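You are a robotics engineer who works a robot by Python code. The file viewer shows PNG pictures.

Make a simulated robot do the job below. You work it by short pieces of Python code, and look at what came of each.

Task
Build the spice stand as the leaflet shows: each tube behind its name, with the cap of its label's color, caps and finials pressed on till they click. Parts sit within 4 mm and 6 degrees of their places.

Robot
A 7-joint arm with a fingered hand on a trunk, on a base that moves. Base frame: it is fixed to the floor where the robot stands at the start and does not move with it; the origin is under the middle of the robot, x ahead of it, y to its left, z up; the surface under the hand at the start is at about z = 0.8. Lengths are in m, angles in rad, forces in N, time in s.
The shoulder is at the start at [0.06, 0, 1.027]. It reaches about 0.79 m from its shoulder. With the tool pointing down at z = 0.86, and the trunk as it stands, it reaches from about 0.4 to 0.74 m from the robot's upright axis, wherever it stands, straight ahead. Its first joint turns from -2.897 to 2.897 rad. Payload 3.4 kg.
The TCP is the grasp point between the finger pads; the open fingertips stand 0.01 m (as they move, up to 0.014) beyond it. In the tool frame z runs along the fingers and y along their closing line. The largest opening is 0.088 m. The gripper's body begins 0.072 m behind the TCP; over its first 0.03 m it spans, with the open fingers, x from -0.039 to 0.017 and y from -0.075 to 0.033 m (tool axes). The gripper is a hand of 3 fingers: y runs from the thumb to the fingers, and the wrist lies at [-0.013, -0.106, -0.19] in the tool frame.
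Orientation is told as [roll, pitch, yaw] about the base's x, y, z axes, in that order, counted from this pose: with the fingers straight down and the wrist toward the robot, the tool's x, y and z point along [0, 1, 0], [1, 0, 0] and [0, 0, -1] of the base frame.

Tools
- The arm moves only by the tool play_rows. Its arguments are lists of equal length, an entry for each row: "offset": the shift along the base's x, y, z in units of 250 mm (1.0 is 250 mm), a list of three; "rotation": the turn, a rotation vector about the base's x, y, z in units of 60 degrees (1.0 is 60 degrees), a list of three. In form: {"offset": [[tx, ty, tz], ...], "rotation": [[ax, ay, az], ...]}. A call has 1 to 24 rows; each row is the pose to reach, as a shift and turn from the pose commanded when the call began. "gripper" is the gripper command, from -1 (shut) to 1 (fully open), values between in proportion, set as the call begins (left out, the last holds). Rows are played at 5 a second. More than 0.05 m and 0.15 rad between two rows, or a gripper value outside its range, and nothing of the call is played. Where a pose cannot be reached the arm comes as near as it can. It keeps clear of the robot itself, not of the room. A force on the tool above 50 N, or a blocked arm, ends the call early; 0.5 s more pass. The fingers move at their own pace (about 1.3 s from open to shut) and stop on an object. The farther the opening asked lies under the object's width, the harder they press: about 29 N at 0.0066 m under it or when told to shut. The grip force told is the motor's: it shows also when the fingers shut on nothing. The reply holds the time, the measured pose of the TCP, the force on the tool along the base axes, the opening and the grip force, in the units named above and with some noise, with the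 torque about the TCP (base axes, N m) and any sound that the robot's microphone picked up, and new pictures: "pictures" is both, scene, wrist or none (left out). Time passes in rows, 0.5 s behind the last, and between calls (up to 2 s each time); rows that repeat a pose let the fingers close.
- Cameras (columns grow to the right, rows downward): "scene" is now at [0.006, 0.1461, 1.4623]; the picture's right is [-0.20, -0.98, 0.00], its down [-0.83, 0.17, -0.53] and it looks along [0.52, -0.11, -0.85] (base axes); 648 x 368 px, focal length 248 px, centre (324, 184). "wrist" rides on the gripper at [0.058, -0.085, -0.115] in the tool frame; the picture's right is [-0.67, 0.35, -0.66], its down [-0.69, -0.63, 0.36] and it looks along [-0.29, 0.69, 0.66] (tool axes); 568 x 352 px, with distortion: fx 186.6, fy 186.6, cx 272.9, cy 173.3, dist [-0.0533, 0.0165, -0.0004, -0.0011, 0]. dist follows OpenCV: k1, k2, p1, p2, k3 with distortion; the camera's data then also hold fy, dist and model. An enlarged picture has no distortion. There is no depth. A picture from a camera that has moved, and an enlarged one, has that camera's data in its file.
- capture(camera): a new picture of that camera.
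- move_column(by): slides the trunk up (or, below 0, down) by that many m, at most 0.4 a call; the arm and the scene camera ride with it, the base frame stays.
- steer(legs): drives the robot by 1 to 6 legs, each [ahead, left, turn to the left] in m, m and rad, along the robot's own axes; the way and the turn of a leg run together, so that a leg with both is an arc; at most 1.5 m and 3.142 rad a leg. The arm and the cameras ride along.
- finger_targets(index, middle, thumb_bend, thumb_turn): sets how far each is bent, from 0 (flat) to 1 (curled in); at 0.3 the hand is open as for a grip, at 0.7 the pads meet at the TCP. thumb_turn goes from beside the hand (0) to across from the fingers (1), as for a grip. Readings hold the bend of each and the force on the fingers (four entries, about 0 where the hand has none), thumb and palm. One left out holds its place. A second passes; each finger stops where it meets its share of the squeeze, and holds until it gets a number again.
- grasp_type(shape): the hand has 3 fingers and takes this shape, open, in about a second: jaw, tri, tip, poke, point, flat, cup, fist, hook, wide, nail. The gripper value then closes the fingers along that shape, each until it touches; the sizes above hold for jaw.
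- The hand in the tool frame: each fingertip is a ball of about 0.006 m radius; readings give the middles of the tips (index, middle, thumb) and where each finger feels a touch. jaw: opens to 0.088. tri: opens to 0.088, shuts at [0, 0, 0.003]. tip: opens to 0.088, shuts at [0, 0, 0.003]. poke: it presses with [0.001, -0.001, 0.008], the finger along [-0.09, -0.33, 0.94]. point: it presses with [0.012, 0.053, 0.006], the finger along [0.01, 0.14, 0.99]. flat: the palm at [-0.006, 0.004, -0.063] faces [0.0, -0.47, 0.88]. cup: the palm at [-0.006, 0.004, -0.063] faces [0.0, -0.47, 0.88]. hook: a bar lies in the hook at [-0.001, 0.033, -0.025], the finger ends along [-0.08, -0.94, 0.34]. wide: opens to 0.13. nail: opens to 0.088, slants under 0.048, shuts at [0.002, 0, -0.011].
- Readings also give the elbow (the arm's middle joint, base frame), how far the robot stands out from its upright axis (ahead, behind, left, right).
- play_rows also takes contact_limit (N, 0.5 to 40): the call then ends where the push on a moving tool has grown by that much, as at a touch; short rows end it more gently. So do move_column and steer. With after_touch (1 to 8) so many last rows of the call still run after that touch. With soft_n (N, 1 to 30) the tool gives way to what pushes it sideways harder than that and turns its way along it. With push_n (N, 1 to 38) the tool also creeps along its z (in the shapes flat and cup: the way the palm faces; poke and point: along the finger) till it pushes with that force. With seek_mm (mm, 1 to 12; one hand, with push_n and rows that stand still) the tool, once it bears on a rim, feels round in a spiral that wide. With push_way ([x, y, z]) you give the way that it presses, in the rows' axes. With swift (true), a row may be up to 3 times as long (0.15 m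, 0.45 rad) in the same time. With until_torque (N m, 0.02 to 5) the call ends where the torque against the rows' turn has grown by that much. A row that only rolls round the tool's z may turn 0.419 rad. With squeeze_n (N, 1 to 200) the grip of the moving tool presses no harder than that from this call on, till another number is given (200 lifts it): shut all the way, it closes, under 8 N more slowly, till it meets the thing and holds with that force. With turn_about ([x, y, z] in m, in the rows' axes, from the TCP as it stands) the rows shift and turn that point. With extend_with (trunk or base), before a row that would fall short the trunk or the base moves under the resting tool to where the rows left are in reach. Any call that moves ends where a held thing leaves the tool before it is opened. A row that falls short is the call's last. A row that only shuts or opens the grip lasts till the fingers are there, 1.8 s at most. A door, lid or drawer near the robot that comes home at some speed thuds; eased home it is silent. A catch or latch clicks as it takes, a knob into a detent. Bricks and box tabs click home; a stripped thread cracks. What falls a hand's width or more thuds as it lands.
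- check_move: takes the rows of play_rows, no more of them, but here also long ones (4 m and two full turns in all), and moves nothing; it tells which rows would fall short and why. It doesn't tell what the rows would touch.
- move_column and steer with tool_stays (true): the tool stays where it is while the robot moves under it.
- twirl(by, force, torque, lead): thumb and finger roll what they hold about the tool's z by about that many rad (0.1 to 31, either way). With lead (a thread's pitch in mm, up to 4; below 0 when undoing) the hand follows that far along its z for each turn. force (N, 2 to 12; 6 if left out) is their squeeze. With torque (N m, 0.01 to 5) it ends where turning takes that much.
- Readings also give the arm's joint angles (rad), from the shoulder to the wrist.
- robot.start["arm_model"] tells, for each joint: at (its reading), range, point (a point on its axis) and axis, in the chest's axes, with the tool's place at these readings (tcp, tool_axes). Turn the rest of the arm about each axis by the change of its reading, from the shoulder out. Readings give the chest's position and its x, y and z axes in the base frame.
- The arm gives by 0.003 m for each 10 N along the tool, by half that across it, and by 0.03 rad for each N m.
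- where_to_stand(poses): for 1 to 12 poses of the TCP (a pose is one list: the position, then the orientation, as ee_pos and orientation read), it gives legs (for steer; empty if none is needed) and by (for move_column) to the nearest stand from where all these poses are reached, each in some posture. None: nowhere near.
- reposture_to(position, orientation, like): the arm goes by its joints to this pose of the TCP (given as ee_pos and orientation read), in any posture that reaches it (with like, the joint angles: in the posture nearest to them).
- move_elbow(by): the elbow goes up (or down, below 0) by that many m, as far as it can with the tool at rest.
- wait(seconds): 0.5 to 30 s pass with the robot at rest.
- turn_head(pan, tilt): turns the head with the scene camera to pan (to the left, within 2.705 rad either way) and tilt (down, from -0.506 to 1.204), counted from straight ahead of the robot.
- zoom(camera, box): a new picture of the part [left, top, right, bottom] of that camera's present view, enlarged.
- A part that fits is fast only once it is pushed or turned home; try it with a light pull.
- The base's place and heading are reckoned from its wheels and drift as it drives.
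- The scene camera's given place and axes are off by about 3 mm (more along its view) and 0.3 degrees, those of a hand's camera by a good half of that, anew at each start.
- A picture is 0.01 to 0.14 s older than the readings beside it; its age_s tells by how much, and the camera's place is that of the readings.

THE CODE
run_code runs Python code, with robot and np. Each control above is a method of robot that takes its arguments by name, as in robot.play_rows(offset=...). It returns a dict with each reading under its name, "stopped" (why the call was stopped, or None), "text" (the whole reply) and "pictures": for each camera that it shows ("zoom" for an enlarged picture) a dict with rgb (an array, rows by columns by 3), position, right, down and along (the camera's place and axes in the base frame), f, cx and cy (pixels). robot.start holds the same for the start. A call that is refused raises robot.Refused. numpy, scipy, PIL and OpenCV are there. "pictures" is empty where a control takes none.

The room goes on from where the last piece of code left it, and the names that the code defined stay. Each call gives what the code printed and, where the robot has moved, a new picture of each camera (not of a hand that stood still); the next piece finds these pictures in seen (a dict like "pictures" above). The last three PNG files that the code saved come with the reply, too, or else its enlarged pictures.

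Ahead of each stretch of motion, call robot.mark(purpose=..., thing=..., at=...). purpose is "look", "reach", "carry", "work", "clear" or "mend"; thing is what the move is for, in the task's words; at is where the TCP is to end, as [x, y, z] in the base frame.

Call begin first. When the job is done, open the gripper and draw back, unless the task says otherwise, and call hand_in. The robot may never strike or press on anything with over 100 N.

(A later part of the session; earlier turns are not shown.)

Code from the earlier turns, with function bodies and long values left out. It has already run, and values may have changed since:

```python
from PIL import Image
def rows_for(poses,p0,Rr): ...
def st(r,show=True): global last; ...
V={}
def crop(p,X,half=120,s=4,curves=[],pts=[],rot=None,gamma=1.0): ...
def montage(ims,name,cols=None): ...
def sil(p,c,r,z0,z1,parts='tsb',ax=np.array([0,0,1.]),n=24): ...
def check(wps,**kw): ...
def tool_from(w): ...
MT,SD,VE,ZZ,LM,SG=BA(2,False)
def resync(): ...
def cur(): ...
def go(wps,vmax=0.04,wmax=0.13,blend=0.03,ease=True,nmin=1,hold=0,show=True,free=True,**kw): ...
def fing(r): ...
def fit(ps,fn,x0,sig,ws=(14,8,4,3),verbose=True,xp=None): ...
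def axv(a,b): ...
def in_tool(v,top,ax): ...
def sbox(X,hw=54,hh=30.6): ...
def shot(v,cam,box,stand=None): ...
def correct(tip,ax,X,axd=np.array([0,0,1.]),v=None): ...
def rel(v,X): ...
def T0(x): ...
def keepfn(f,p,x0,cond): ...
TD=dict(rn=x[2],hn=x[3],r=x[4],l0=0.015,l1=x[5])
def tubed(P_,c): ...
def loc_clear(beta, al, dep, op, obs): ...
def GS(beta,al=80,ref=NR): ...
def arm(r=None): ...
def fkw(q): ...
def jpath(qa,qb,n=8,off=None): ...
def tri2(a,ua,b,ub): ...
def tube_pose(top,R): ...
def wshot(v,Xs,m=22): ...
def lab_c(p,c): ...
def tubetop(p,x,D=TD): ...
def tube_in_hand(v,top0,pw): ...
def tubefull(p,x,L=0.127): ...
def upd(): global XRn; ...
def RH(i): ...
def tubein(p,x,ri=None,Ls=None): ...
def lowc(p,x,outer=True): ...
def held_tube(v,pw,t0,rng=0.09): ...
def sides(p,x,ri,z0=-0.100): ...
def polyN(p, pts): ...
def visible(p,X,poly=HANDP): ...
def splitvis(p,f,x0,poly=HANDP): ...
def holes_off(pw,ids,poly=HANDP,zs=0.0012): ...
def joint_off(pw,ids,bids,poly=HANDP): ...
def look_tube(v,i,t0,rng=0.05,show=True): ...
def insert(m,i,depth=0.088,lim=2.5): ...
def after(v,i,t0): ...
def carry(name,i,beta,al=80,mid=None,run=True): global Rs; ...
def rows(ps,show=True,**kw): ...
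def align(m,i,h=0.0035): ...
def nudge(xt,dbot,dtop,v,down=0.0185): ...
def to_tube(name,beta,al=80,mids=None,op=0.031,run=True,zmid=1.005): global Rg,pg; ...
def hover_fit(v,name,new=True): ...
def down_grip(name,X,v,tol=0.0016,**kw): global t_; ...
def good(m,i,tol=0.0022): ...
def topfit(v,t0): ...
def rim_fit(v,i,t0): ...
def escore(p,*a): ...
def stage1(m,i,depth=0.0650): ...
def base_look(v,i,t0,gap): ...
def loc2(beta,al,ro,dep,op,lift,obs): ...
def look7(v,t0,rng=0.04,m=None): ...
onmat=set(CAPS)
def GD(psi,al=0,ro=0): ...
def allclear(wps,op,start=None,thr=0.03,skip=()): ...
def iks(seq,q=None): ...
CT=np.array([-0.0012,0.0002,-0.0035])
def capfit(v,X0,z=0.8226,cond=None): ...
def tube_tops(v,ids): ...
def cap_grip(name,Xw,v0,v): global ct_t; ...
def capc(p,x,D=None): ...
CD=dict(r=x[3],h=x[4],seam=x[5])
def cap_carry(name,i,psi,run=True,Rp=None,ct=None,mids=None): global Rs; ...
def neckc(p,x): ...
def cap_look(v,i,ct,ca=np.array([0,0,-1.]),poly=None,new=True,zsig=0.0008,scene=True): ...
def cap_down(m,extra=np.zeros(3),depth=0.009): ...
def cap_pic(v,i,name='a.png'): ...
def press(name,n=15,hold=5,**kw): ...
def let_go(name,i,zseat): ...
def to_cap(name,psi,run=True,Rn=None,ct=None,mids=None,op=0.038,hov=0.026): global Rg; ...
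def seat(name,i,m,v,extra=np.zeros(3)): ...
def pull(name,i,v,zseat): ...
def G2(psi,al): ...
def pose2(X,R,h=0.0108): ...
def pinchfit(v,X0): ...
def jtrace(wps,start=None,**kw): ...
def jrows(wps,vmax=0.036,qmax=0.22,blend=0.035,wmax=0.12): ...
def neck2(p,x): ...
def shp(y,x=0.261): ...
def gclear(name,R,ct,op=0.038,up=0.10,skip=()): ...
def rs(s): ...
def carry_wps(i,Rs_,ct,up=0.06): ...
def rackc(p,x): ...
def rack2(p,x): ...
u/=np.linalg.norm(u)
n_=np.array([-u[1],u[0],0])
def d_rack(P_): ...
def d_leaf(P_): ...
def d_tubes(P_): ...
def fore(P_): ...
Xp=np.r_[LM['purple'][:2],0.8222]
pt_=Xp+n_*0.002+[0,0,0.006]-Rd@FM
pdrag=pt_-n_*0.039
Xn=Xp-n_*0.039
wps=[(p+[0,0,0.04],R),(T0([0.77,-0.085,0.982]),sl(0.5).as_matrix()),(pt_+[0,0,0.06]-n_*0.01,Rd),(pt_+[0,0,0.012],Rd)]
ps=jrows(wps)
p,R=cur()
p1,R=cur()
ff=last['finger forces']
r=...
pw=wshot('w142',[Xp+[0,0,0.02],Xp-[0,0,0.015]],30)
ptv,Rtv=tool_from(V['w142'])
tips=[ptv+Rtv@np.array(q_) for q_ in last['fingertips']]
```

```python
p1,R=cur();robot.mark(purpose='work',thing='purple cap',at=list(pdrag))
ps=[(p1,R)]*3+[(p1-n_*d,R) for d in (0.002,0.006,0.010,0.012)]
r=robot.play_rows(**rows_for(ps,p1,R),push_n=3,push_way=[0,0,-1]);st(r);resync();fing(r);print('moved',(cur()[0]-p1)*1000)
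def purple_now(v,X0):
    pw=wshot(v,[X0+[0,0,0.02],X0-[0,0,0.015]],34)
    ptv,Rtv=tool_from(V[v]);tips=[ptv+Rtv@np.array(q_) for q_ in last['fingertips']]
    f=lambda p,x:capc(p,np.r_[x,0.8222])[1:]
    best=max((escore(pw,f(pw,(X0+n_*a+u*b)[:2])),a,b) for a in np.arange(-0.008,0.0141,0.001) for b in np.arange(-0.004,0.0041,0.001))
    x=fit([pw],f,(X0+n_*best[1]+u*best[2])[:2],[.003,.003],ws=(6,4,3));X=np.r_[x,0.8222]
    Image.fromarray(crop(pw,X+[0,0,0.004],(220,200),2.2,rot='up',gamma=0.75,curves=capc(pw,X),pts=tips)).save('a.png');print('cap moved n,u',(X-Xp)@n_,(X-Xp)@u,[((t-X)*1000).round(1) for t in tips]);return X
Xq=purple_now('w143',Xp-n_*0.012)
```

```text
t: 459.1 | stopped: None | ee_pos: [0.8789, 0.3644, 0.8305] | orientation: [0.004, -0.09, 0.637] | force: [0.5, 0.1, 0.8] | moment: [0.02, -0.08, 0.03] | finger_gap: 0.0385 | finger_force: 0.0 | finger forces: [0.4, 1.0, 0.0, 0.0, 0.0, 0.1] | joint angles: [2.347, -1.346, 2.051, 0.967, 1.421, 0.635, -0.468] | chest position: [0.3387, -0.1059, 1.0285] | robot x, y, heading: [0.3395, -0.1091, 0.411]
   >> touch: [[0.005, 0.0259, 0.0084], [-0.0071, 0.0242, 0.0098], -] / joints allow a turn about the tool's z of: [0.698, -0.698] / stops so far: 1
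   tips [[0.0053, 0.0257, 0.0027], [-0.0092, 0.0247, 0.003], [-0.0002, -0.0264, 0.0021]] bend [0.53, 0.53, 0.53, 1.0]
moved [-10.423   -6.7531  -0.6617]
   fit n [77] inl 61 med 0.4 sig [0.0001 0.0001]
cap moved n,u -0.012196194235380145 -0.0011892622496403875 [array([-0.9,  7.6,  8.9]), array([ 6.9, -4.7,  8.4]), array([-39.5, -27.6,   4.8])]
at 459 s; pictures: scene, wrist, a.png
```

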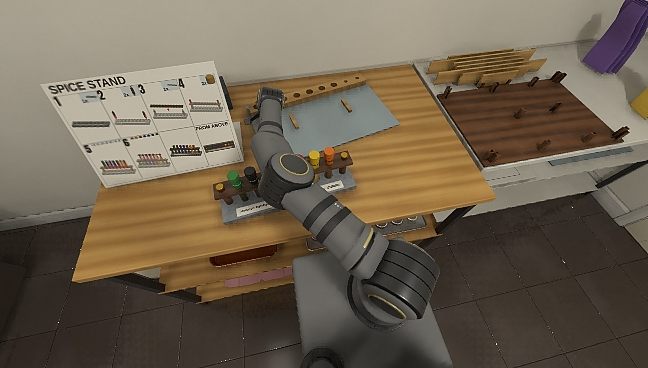

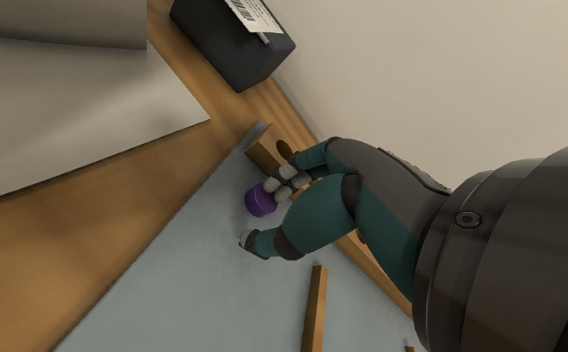

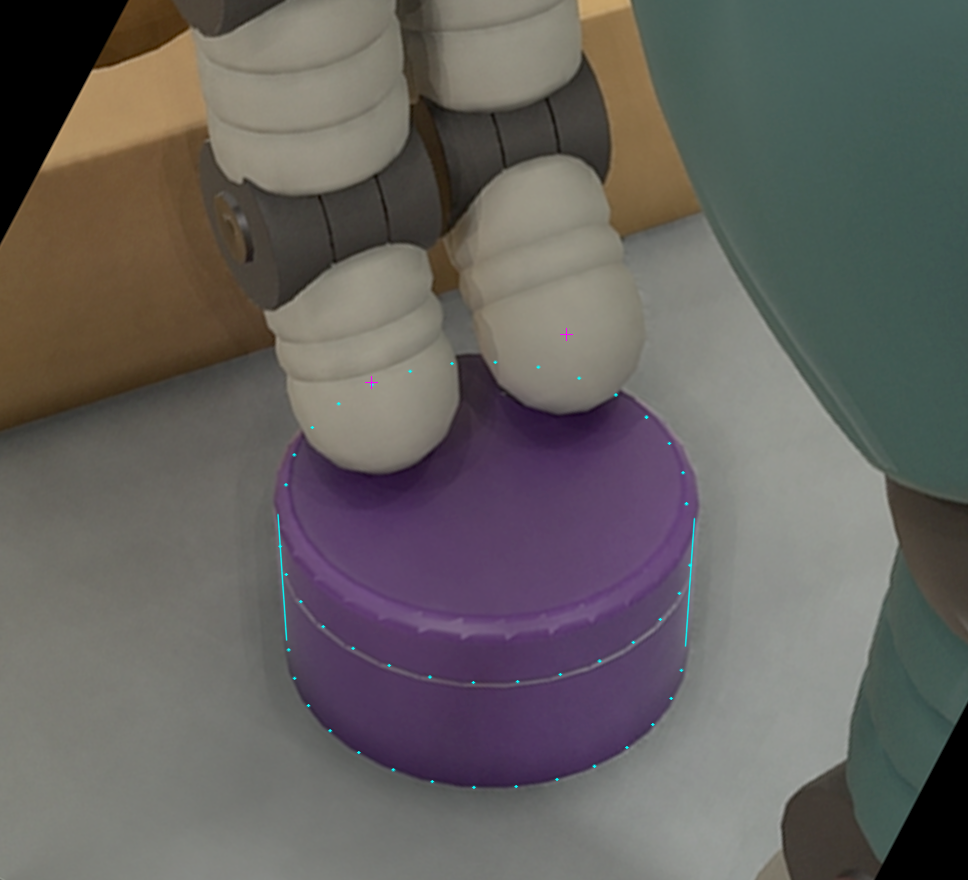

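```python
p1,R=cur()
ps=[(p1-n_*d,R) for d in (0.003,0.010,0.018,0.025,0.028)]
r=robot.play_rows(**rows_for(ps,p1,R),push_n=3,push_way=[0,0,-1]);st(r);resync();fing(r);print('moved',(cur()[0]-p1)*1000)
Xq=purple_now('w144',Xq-n_*0.028);Xq_t=rel('w144',Xq);ztouch=cur()[0][2];print(Xq_t,ztouch)
```

```text
t: 460.9 | stopped: None | ee_pos: [0.8574, 0.3494, 0.8299] | orientation: [0.004, -0.092, 0.634] | force: [0.1, 0.2, 4.4] | moment: [0.07, -0.08, 0.02] | finger_gap: 0.0379 | finger_force: 0.1 | finger forces: [2.6, 1.3, 0.1, 0.0, 0.1, 0.1] | joint angles: [2.244, -1.244, 2.094, 1.206, 1.496, 0.579, -0.642] | chest position: [0.3385, -0.106, 1.0286] | robot x, y, heading: [0.3395, -0.1091, 0.411]
   >> touch: [[0.008, 0.0252, 0.0093], [-0.0063, 0.0229, 0.0093], -] / joints allow a turn about the tool's z of: [1.047, -1.047] / stops so far: 1
   tips [[0.0053, 0.0257, 0.0027], [-0.0092, 0.0247, 0.003], [-0.0002, -0.0264, 0.0021]] bend [0.53, 0.53, 0.53, 1.0]
moved [-21.6863 -16.0745  -0.9174]
   fit n [78] inl 70 med 0.36 sig [0.0001 0.0001]
cap moved n,u -0.03933066606620698 -0.0013467711903116123 [array([-0.9,  6.5,  7.7]), array([ 7. , -5.8,  7.3]), array([-39.4, -28.8,   3.5])]
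[0.8755 0.3621 0.822 ] 0.830066692008172
at 461 s; pictures: scene, wrist, a.png
```

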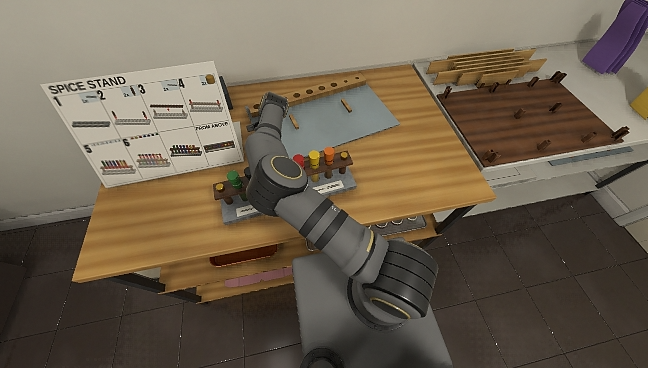

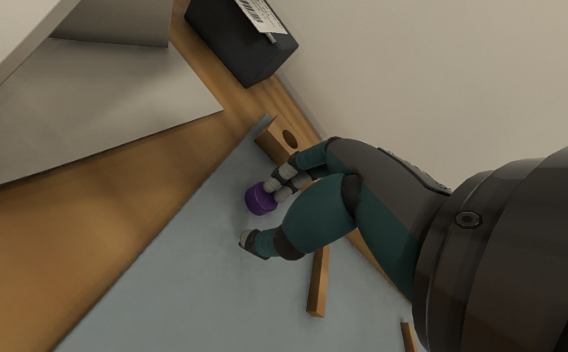

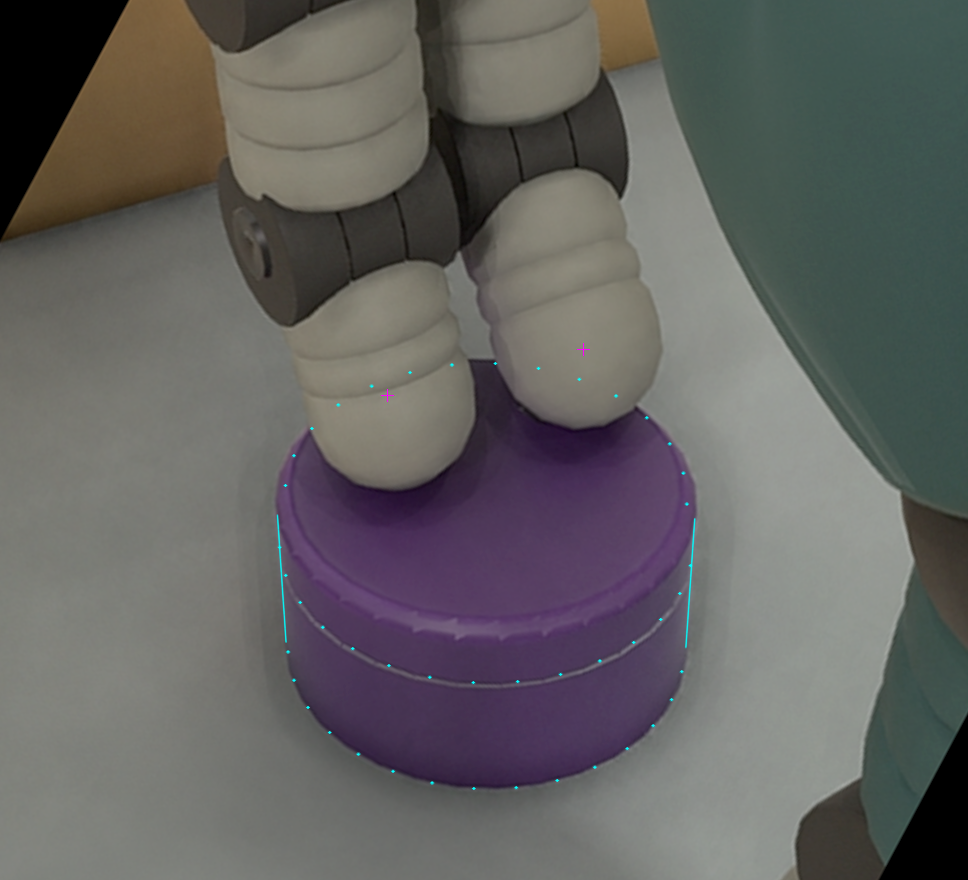

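```python
LM['purple']=np.r_[Xq_t[:2],0.823];Rg=GD(100);pg=np.r_[Xq_t[:2],0.8230]-Rg@CT;p,R=cur()
wps=[(p+[0,0,0.010],R),(pg+[0,0,0.021],Rg)]
allclear(wps+[(pg,Rg)],0.038,skip=['purple']);r=check(wps+[(pg,Rg)])
robot.mark(purpose='reach',thing='purple cap',at=list(pg))
r=go(wps,vmax=0.011,wmax=0.04,blend=0.006);arm()
Xw,t=capfit('w145',np.r_[LM['purple'][:2],0.8222])
```

```text
clear mm {'rack': (13.2, 'mid')}
3 rows: every row is in reach
t: 462.5 | stopped: None | ee_pos: [0.8746, 0.3627, 0.8394] | orientation: [-0.002, 0.007, 0.591] | force: [0.7, 0.3, -1.2] | moment: [0.01, 0.03, -0.01] | finger_gap: 0.0379 | finger_force: 0.1 | finger forces: [0.0, 0.0, 0.0, 0.0, 0.0, 0.0] | joint angles: [2.382, -1.375, 1.977, 0.843, 1.306, 0.785, -0.26] | chest position: [0.3388, -0.1058, 1.0285] | robot x, y, heading: [0.3395, -0.1091, 0.411]
   >> joints allow a turn about the tool's z of: [0.524, -0.698] / stops so far: 1
   meas-cmd mm [ 0.2 -0.6 -1.4] deg [-0.32  0.24 -0.28]
   elbow(table) [ 0.531 -0.085  1.067] links [[0.323, -0.238, 1.029], [0.533, -0.085, 1.066], [0.634, -0.056, 1.064], [0.843, -0.06, 1.03]]
   fit n [38] inl 23 med 0.75 sig [0.0002 0.0001]
   cap [0.8757 0.3612 0.8222] off [ 0.0003 -0.0009  0.    ] in tool [-0.001   0.0001  0.0166] view-tracked [ 0.0004 -0.0006 -0.001 ]
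at 463 s; pictures: scene, wrist, a.png
```

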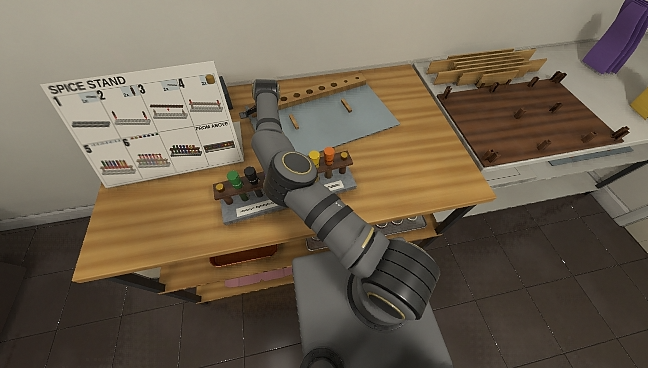

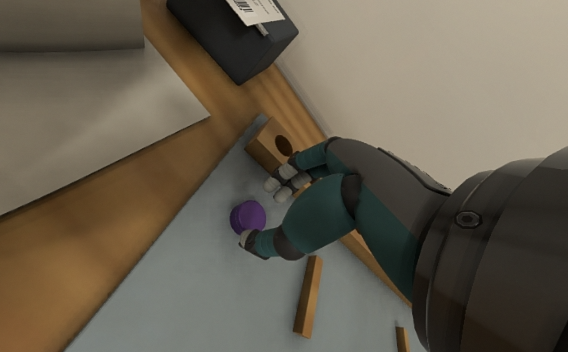

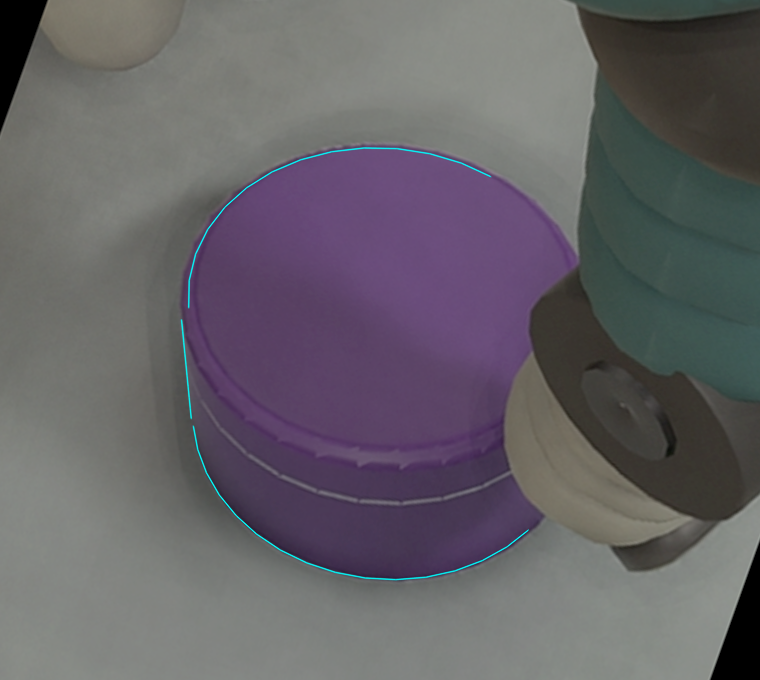

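```python
out=cap_grip('purple',Xw,'w145','w146');arm()
onmat.discard('purple');resync()
Rs=GD(86);wps=carry_wps(3,Rs,CT);ph=wps[-1][0]
allclear(wps+[(ph-[0,0,0.026],Rs)],0.038,skip=['h3'],thr=0.04);r=check(wps+[(ph-[0,0,0.03],Rs)])
o=jtrace(wps,vmax=0.036,wmax=0.12,blend=0.035)
```

```text
t: 464.1 | stopped: None | ee_pos: [0.8726, 0.3628, 0.8181] | orientation: [-0.004, 0.006, 0.591] | force: [0.1, 0.3, -1.0] | moment: [0.02, -0.01, -0.03] | finger_gap: 0.0379 | finger_force: 0.1 | finger forces: [0.0, 0.0, 0.0, 0.1, 0.0, 0.0] | joint angles: [2.384, -1.407, 1.995, 0.843, 1.321, 0.749, -0.271] | chest position: [0.3389, -0.1058, 1.0285] | robot x, y, heading: [0.3395, -0.1091, 0.411]
   >> joints allow a turn about the tool's z of: [0.524, -0.524] / stops so far: 1
   meas-cmd mm [-1.1 -0.4 -0.5] deg [-0.34  0.17 -0.26]
   tips [[0.0053, 0.0257, 0.0027], [-0.0092, 0.0247, 0.003], [-0.0002, -0.0264, 0.0021]] bend [0.53, 0.53, 0.53, 1.0]
   fit n [32] inl 22 med 0.62 sig [0.0003 0.0001]
   cap [0.8755 0.361  0.8222] off [-0.0003 -0.0002  0.    ] in tool [-0.0016  0.0003 -0.0036] view-tracked [ 0.0002 -0.0006 -0.0001]
t: 465.5 | stopped: None | ee_pos: [0.8725, 0.3628, 0.8179] | orientation: [-0.004, 0.006, 0.591] | force: [0.9, 0.6, 0.1] | moment: [0.01, -0.03, 0.01] | finger_gap: 0.0215 | finger_force: 13.8 | finger forces: [7.4, 4.8, 0.0, 0.0, 12.4, 0.0] | joint angles: [2.384, -1.407, 1.995, 0.843, 1.321, 0.749, -0.271] | chest position: [0.3388, -0.1058, 1.0285] | robot x, y, heading: [0.3395, -0.1091, 0.411]
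   >> mean force: [0.13, -0.05, 0.09] / touch: [[0.0036, 0.0129, 0.0037], [-0.0088, 0.0129, 0.0032], [0.0005, -0.0139, 0.002]] / joints allow a turn about the tool's z of: [0.524, -0.524] / stops so far: 1
   meas-cmd mm [-0.8 -0.3 -0.5] deg [-0.24  0.12 -0.17]
   tips [[0.0046, 0.0156, 0.0029], [-0.0098, 0.0159, 0.0031], [-0.0008, -0.017, 0.0024]] bend [0.6, 0.61, 0.6, 1.0]
   elbow(table) [ 0.534 -0.083  1.057] links [[0.323, -0.238, 1.029], [0.534, -0.085, 1.057], [0.635, -0.055, 1.052], [0.842, -0.059, 1.01]]
   clear mm {'h2': (24.8, 'thumb'), 'h4': (16.7, 'mid'), 'rack': (15.3, 'mid')}
12 rows: would fall short: row 10, 11, 12 (row 10: the arm would meet the robot's body; short by 0.026 m and 0.035 rad; another posture of the arm reaches the last pose; with extend_with the robot looks for a place from which the rows are in reach)
[[ 2.37 -1.37  1.99  0.86  1.29  0.77 -0.26]
 [ 2.36 -1.3   1.99  0.87  1.23  0.82 -0.24]
 [ 2.24 -1.18  2.    1.08  1.19  0.78 -0.29]
 [ 2.11 -1.05  2.01  1.29  1.11  0.73 -0.3 ]
 [ 1.99 -0.91  2.01  1.46  0.99  0.67 -0.25]
 [ 1.88 -0.76  2.02  1.6   0.8   0.6  -0.14]
 [ 1.77 -0.6   2.02  1.72  0.54  0.55  0.06]
 [ 1.65 -0.42  2.02  1.83  0.17  0.53  0.37]
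 [ 1.52 -0.23  2.03  1.94 -0.25  0.56  0.75]
 [ 1.39 -0.04  2.06  2.05 -0.63  0.65  1.14]
 [ 1.33  0.04  2.07  2.13 -0.79  0.71  1.32]
 [ 1.33  0.03  2.08  2.15 -0.8   0.69  1.35]]
max step [0.13 0.19 0.03 0.21 0.42 0.09 0.38]
at 466 s; pictures: scene, wrist, a.png
```

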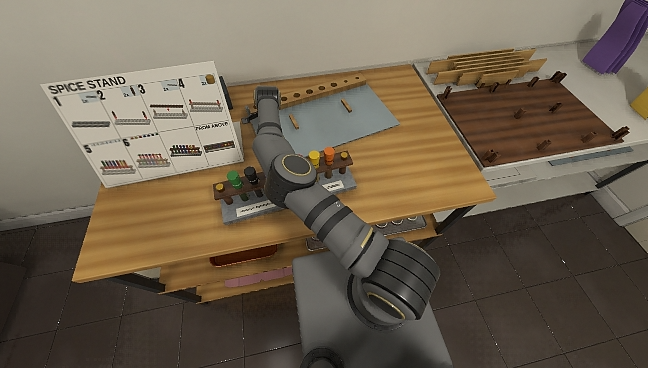

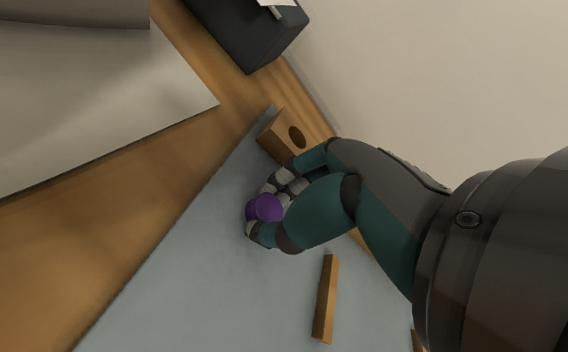

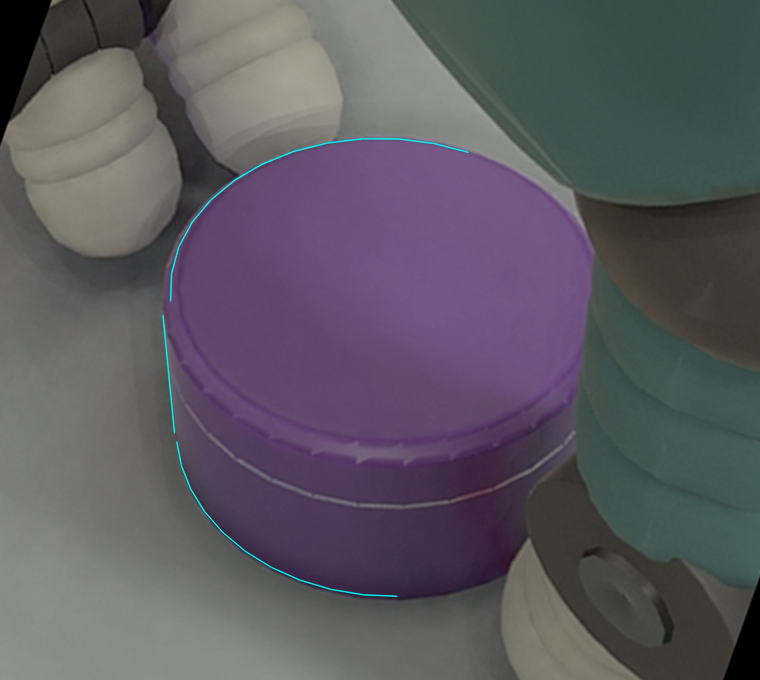

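```python
def chk_rows(ps):
    p0,Rr_=cur();r=robot.check_move(**rows_for(ps,p0,Rr_));return r['text'].split('\n')[0]
cands={}
for psi in (66,74,80,86,96,106,116):
    Rs=GD(psi);wps=carry_wps(3,Rs,CT);ph=wps[-1][0]
    ps=jrows(wps);ext=[(ph-[0,0,d],Rs) for d in (0.008,0.016,0.024,0.032)]
    print(psi,len(ps),chk_rows(ps+ext)[:150]);allclear(wps+[(ph-[0,0,0.026],Rs)],0.038,skip=['h3'],thr=0.02);cands[psi]=(wps,ps)
```

```text
66 14 would fall short: row 13, 16, 17, 18 (row 13: the arm would meet the robot's body; short by 0.011 m and 0.035 rad; another posture of the arm reaches 
   clear mm {'h2': (15.6, 'thumb'), 'h4': (6.1, 'mid'), 'rack': (15.3, 'mid')}
74 14 would fall short: row 13, 14, 15, 16, 17, 18 (row 13: the arm would meet the robot's body; short by 0.016 m and 0.035 rad; another posture of the arm 
   clear mm {'h2': (19.6, 'thumb'), 'h4': (10.7, 'mid'), 'rack': (15.3, 'mid')}
80 15 would fall short: row 14, 16, 17, 18, 19 (row 14: the arm would meet the robot's body; short by 0.017 m and 0.017 rad; another posture of the arm reac
   clear mm {'h4': (13.9, 'mid'), 'rack': (15.3, 'mid')}
86 15 would fall short: row 13, 16, 17, 18, 19 (row 13: the arm would meet the robot's body; short by 0.006 m and 0.0 rad; another posture of the arm reache
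   clear mm {'h4': (16.7, 'mid'), 'rack': (15.3, 'mid')}
96 15 would fall short: row 14 (row 14: the arm would meet the robot's body; short by 0.007 m and 0.0 rad; another posture of the arm reaches the last pose;
   clear mm {'rack': (15.3, 'mid')}
106 15 every row is in reach
   clear mm {'h2': (19.5, 'idx'), 'rack': (15.3, 'mid')}
116 15 every row is in reach
   clear mm {'h2': (14.9, 'idx'), 'rack': (15.3, 'mid')}
at 466 s; pictures: scene, wrist
```

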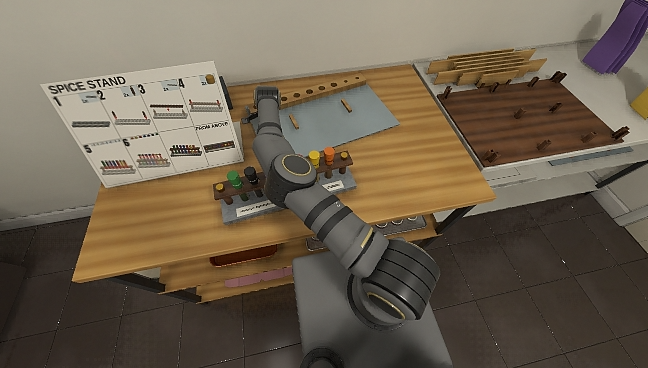

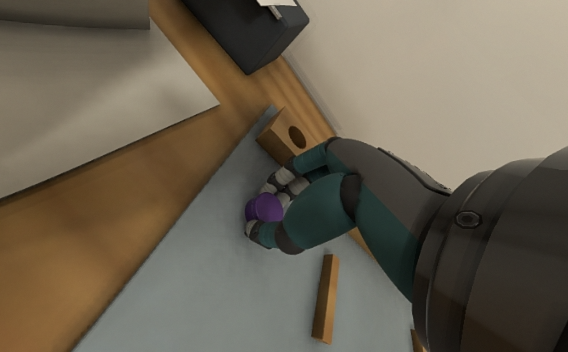

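```python
Rs=GD(112);wps=carry_wps(3,Rs,CT);ph=wps[-1][0]
ps=jrows(wps);ext=[(ph-[0,0,d],Rs) for d in (0.008,0.016,0.024,0.032)];tx=chk_rows(ps+ext);print(tx)
if 'every row' in tx:
    robot.mark(purpose='carry',thing='purple cap',at=list(ph-[0,0,0.024]))
    r=rows(ps);fing(r);arm()
    m=cap_look('w147',3,CT+[0,0,-0.0003])
```

```text
every row is in reach
t: 469.5 | stopped: None | ee_pos: [0.6189, 0.2491, 0.9646] | orientation: [0.006, -0.007, 0.805] | force: [0.5, 0.3, -0.3] | moment: [-0.01, -0.01, -0.02] | finger_gap: 0.0203 | finger_force: 14.7 | finger forces: [8.2, 5.8, 0.1, 0.0, 12.5, 0.0] | joint angles: [0.85, -0.382, 1.281, 2.218, 0.696, 0.447, -0.398] | chest position: [0.3375, -0.1079, 1.0274] | robot x, y, heading: [0.3395, -0.1091, 0.411]
   >> touch: [[0.003, 0.0136, 0.0031], [-0.0082, 0.0134, 0.0029], [-0.0022, -0.0141, 0.0021]] / joints allow a turn about the tool's z of: [0.0, -3.491] / stops so far: 1
   meas-cmd mm [0.4 0.8 1.5] deg [ 0.53 -0.06 -0.03]
   tips [[0.0045, 0.0156, 0.0027], [-0.0103, 0.0161, 0.0041], [-0.0019, -0.0165, 0.0026]] bend [0.61, 0.6, 0.6, 1.0]
   elbow(table) [ 0.289 -0.151  1.274] links [[0.321, -0.24, 1.028], [0.289, -0.152, 1.273], [0.386, -0.119, 1.254], [0.569, -0.083, 1.153]]
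   fit n [63] inl 55 med 0.23 sig [0.0006 0.0002 0.0007 0.0109 0.016 ]
   fit n [81] inl 54 med 0.9 sig [0.0001 0.0001 0.0001]
   cap tilt [-0.5 -0.3] in tool [-0.0031  0.0017 -0.0046] [ 0.0087 -0.0019 -1.    ] | tube off [0.0002 0.0014 0.0013] | cap bottom - neck top [ 0.0032 -0.0007  0.0162]
at 470 s; pictures: scene, wrist, a.png
```

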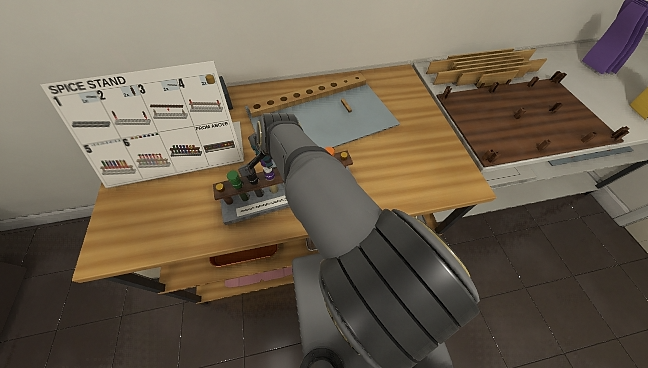

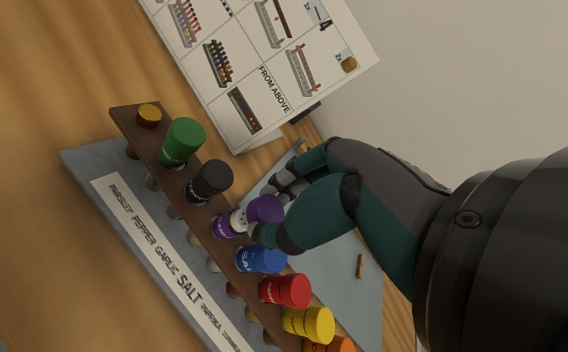

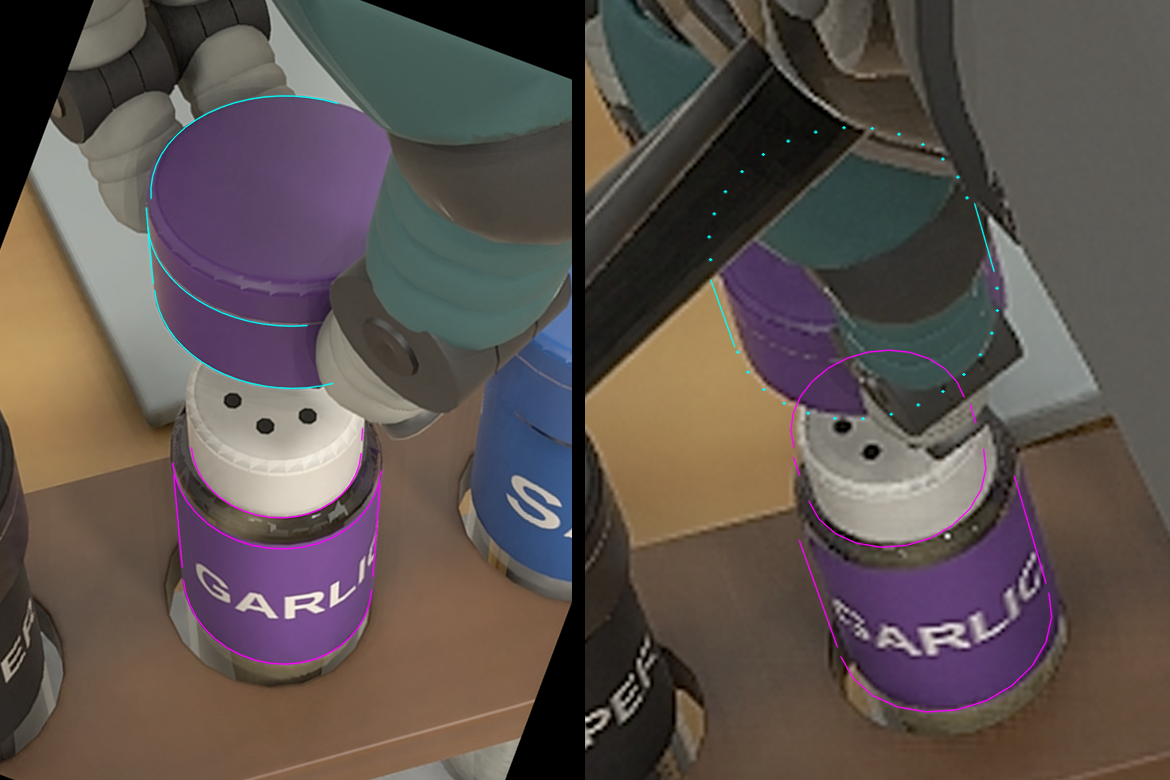

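```python
h=(m['bot']-m['neck'])[2]
pn,Rn=correct(m['bot'],m['ax'],m['neck']+[0,0,h-0.004],v=m['v'])
r=check([(pn,Rn),(pn-[0,0,h-0.004+0.016],Rn)],vmax=0.004)
if 'every row' in r['text']:
    zs=seat('purple',3,m,'w148');print(zs);arm()
```

```text
10 rows: every row is in reach
t: 471.6 | stopped: stopped in row 7: the force on the tool changed by as much as was asked; the commanded pose now lies on the row's line, as far along as the tool got | ee_pos: [0.6154, 0.2491, 0.9464] | orientation: [0.005, 0.008, 0.809] | force: [-0.5, 0.2, 0.8] | moment: [-0.02, -0.04, 0.02] | finger_gap: 0.0209 | finger_force: 14.0 | finger forces: [8.8, 5.6, 0.1, 0.1, 13.1, 0.0] | joint angles: [0.916, -0.344, 1.379, 2.238, 0.681, 0.393, -0.391] | chest position: [0.3375, -0.1079, 1.0273] | robot x, y, heading: [0.3395, -0.1091, 0.411]
   >> touch: [[0.004, 0.0119, 0.003], [-0.0084, 0.0128, 0.0031], [-0.0012, -0.0151, 0.0018]] / joints allow a turn about the tool's z of: [0.0, -3.491] / stops so far: 1 / stopped in row 7: the force on the tool changed by as much as was asked; the commanded pose now lies on the row's line, as far along as the tool got
   meas-cmd mm [-0.5 -0.1  7.7] deg [-0.13  0.    0.27]
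   tips [[0.0039, 0.0143, 0.003], [-0.0092, 0.0149, 0.0032], [0.0005, -0.0181, 0.0032]] bend [0.63, 0.62, 0.6, 1.0]
   cap bottom below neck top mm 1.3
NOT ON
None
   elbow(table) [ 0.302 -0.152  1.274] links [[0.321, -0.24, 1.028], [0.299, -0.154, 1.275], [0.394, -0.119, 1.249], [0.569, -0.08, 1.136]]
at 472 s; pictures: scene, wrist, a.png
```

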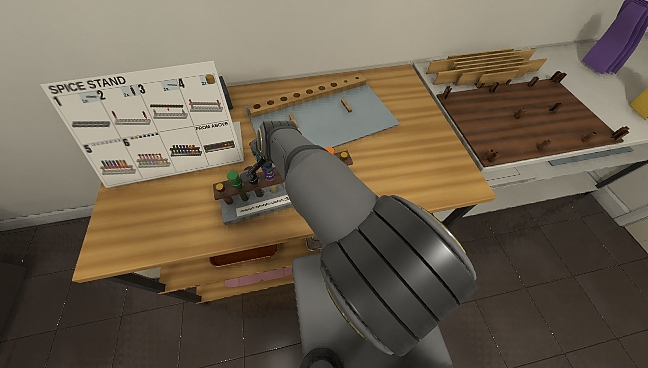

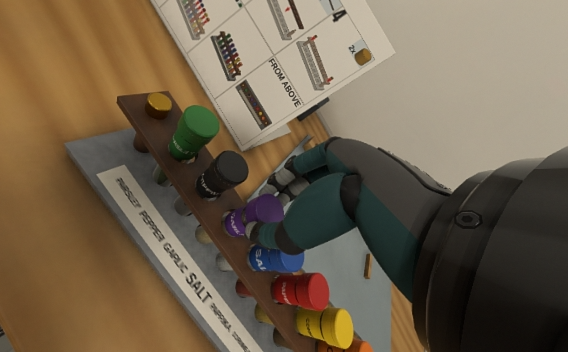

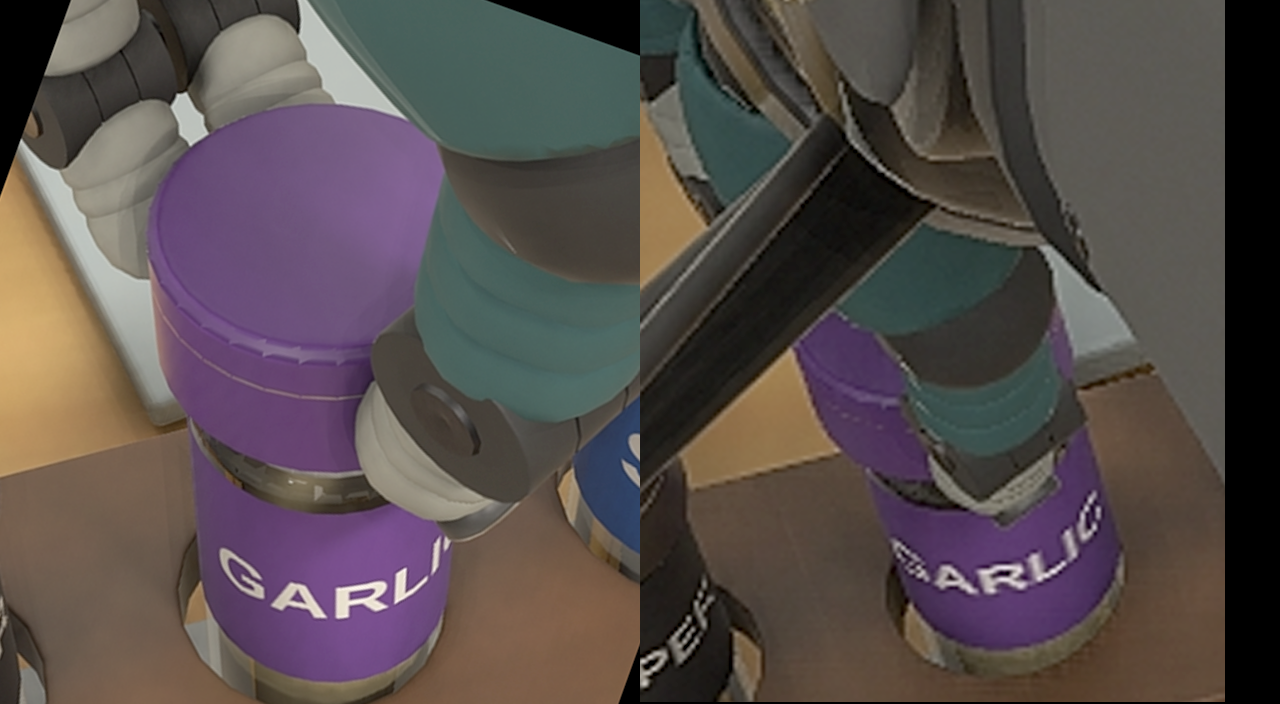

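```python
top3=np.r_[LM['h3'][:2],0.9378]
pw=wshot('w149',[cur()[0]+[0,0,0.005],top3-[0,0,0.045]],36);ptv,Rtv=tool_from(V['w149'])
Xc=ptv+Rtv@np.array([-0.0025,0.0005,-0.0046]);xn0=m['neck'].copy()
crop(pw,top3-[0,0,0.006],(200,220),1.6,rot='up')
cf=lambda p,x:capc(p,x)
gc=keepfn(cf,pw,np.r_[Xc,0,0],lambda U:(U[:,0]<345)|((U[:,1]<200)&(U[:,0]<400)))
gr=np.arange(-0.003,0.0031,0.0005);best=max((escore(pw,gc(pw,np.r_[Xc+[a,b,0],0,0])),a,b) for a in gr for b in gr)
xc=fit([pw],gc,np.r_[Xc+[best[1],best[2],0],0,0],[.003,.003,.0008,.03,.03],ws=(6,4,3))
def tubeL(p,x):
    c=np.array(x[:3]);return sil(p,c,TD['r'],-0.038,-0.016,'s',n=10)+sil(p,c,TD['r'],-TD['l1'],0,'b',n=20)+sil(p,c,TD['r'],-0.0132,0,'b',n=20)
gn=keepfn(tubeL,pw,xn0,lambda U:(U[:,0]<365)|(U[:,1]>550))
xn=fit([pw],gn,xn0,[.003,.003,.0008],ws=(8,6,4,3))
ax=axv(xc[3],xc[4]);bot=xc[:3]-ax*CD['h']
print('cap in tool',in_tool('w149',xc[:3],ax),'tilt',np.degrees(xc[3:]),'neck moved',xn-xn0,'bot-neck',bot-xn,'view-tracked',ptv-cur()[0])
ps_=shot('s149','scene',sbox(top3))
montage([crop(pw,top3-[0,0,0.006],(200,220),1.8,rot='up',gamma=0.75,curves=gc(pw,xc)+[(c,(255,0,255)) for c in gn(pw,xn)]),crop(ps_,top3,(75,90),4.4,gamma=0.75,curves=capc(ps_,xc)[1:4]+[(c,(255,0,255)) for c in tubeL(ps_,xn)])],'a.png')
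```

```text
fit n [61] inl 50 med 0.21 sig [0.0008 0.0003 0.0009 0.0132 0.0171]
   fit n [42] inl 37 med 0.33 sig [0.0008 0.0002 0.0013]
cap in tool (array([-0.0019, -0.0004, -0.0062]), array([ 0.0021, -0.018 , -0.9998])) tilt [-0.3305 -0.5479] neck moved [-0.0028 -0.0009  0.0037] bot-neck [-0.0003  0.0002 -0.0041] view-tracked [0.0002 0.0004 0.0005]
at 472 s; pictures: a.png
```

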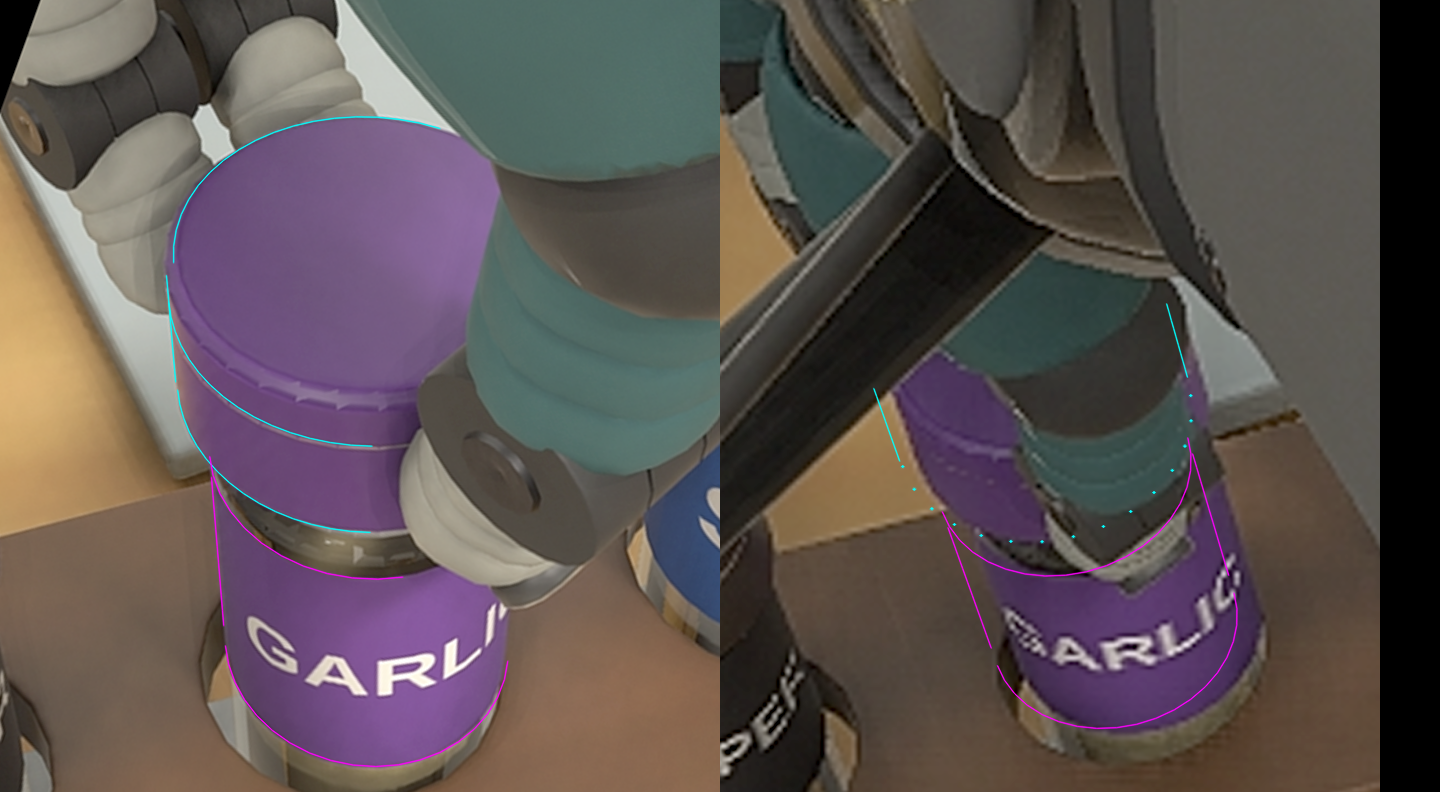

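```python
p,R=cur();sh=np.array([0.0029,0.0005,0]);z_rim=p[2]
robot.mark(purpose='mend',thing='purple cap',at=list(p+sh-[0,0,0.008]))
ps=[(p+[0,0,0.002]+sh*0.4,R),(p+[0,0,0.002]+sh,R),(p+sh-[0,0,0.001],R),(p+sh-[0,0,0.0045],R),(p+sh-[0,0,0.008],R)]
r=robot.play_rows(**rows_for(ps,p,R),contact_limit=3.5);st(r);resync();fing(r);print('went down',(z_rim-cur()[0][2])*1000,(cur()[0]-p)*1000)
pw=cap_pic('w150',3)
```

```text
t: 473.6 | stopped: None | ee_pos: [0.6198, 0.2504, 0.938] | orientation: [0.005, 0.008, 0.809] | force: [-0.2, 0.2, 2.6] | moment: [0.0, 0.02, -0.02] | finger_gap: 0.0208 | finger_force: 14.0 | finger forces: [8.9, 5.5, 0.0, 0.0, 13.3, 0.0] | joint angles: [0.99, -0.318, 1.457, 2.239, 0.67, 0.358, -0.393] | chest position: [0.3374, -0.108, 1.0275] | robot x, y, heading: [0.3395, -0.1091, 0.411]
   >> touch: [[0.003, 0.012, 0.0035], [-0.0079, 0.012, 0.0032], [-0.0002, -0.0157, 0.0019]] / joints allow a turn about the tool's z of: [0.0, -3.665] / stops so far: 1
   tips [[0.0039, 0.0143, 0.003], [-0.0092, 0.0149, 0.0032], [0.0005, -0.0181, 0.0032]] bend [0.63, 0.62, 0.6, 1.0]
went down 8.174260605431805 [ 4.1506  1.1639 -8.1743]
at 474 s; pictures: scene, wrist, a.png
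```

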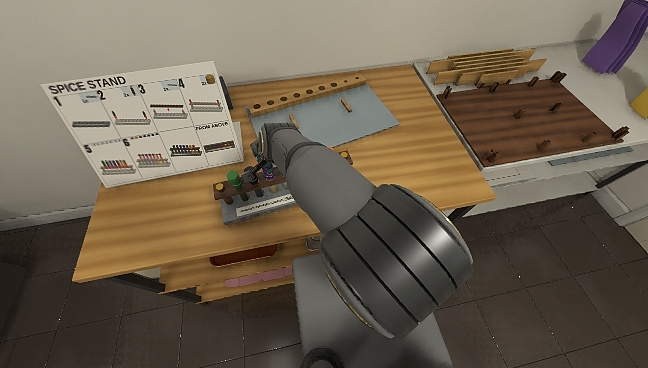

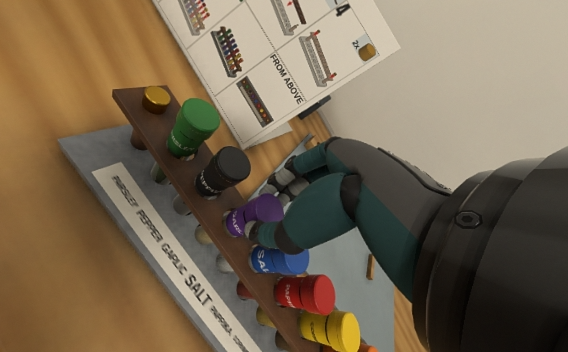

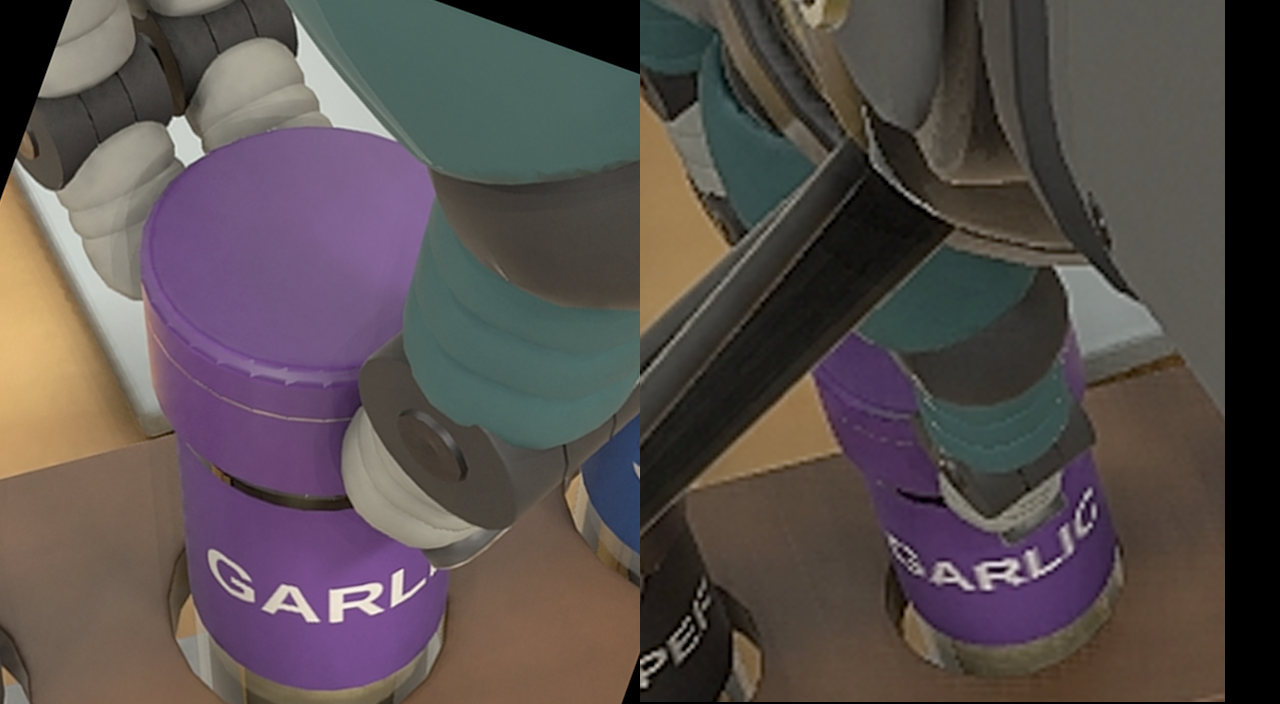

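```python
z0=cur()[0][2]
r=press('purple')
if 'snap' in r['text']:
    zs=min(z0-0.0003,cur()[0][2]+0.003);cap_pic('w151a',3,'b.png');r=pull('purple',3,'w151b',zs);print(zs)
else: cap_pic('w151a',3);print('NO SNAP')
```

```text
t: 475.0 | stopped: None | ee_pos: [0.62, 0.2514, 0.9353] | orientation: [0.006, 0.001, 0.809] | force: [-1.1, -0.2, 12.9] | moment: [-0.03, 0.03, 0.02] | finger_gap: 0.0208 | finger_force: 14.2 | finger forces: [9.7, 7.0, 0.1, 0.0, 15.7, 0.0] | joint angles: [1.025, -0.307, 1.497, 2.241, 0.67, 0.337, -0.394] | chest position: [0.3382, -0.1083, 1.0278] | robot x, y, heading: [0.3395, -0.1091, 0.411]
   >> mean force: [-0.66, 0.33, 9.52] / touch: [[0.0042, 0.0112, 0.0022], [-0.0069, 0.0121, 0.003], [0.0008, -0.015, 0.0029]] / joints allow a turn about the tool's z of: [0.175, -0.175] / heard: snap / stops so far: 1
   meas-cmd mm [ 0.1  0.6 -3.4] deg [ 0.25 -0.28  0.05]
   tips [[0.0039, 0.0143, 0.003], [-0.009, 0.0147, 0.0029], [0.0013, -0.0186, 0.0031]] bend [0.63, 0.62, 0.6, 1.0]
t: 476.0 | stopped: None | ee_pos: [0.6202, 0.2508, 0.9412] | orientation: [0.005, 0.008, 0.809] | force: [0.1, 0.5, -0.8] | moment: [0.03, -0.04, -0.01] | finger_gap: 0.0205 | finger_force: 14.4 | finger forces: [9.2, 6.3, 0.0, 0.0, 13.3, 0.1] | joint angles: [0.97, -0.321, 1.435, 2.234, 0.665, 0.37, -0.387] | chest position: [0.3387, -0.1068, 1.0283] | robot x, y, heading: [0.3395, -0.1091, 0.411]
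   >> touch: [[0.0041, 0.0126, 0.0023], [-0.0075, 0.012, 0.0031], [0.0004, -0.0152, 0.0018]] / joints allow a turn about the tool's z of: [0.0, -3.491] / stops so far: 1
   lifted 3.6
0.9383637577761718
at 476 s; pictures: scene, wrist, b.png, a.png
```

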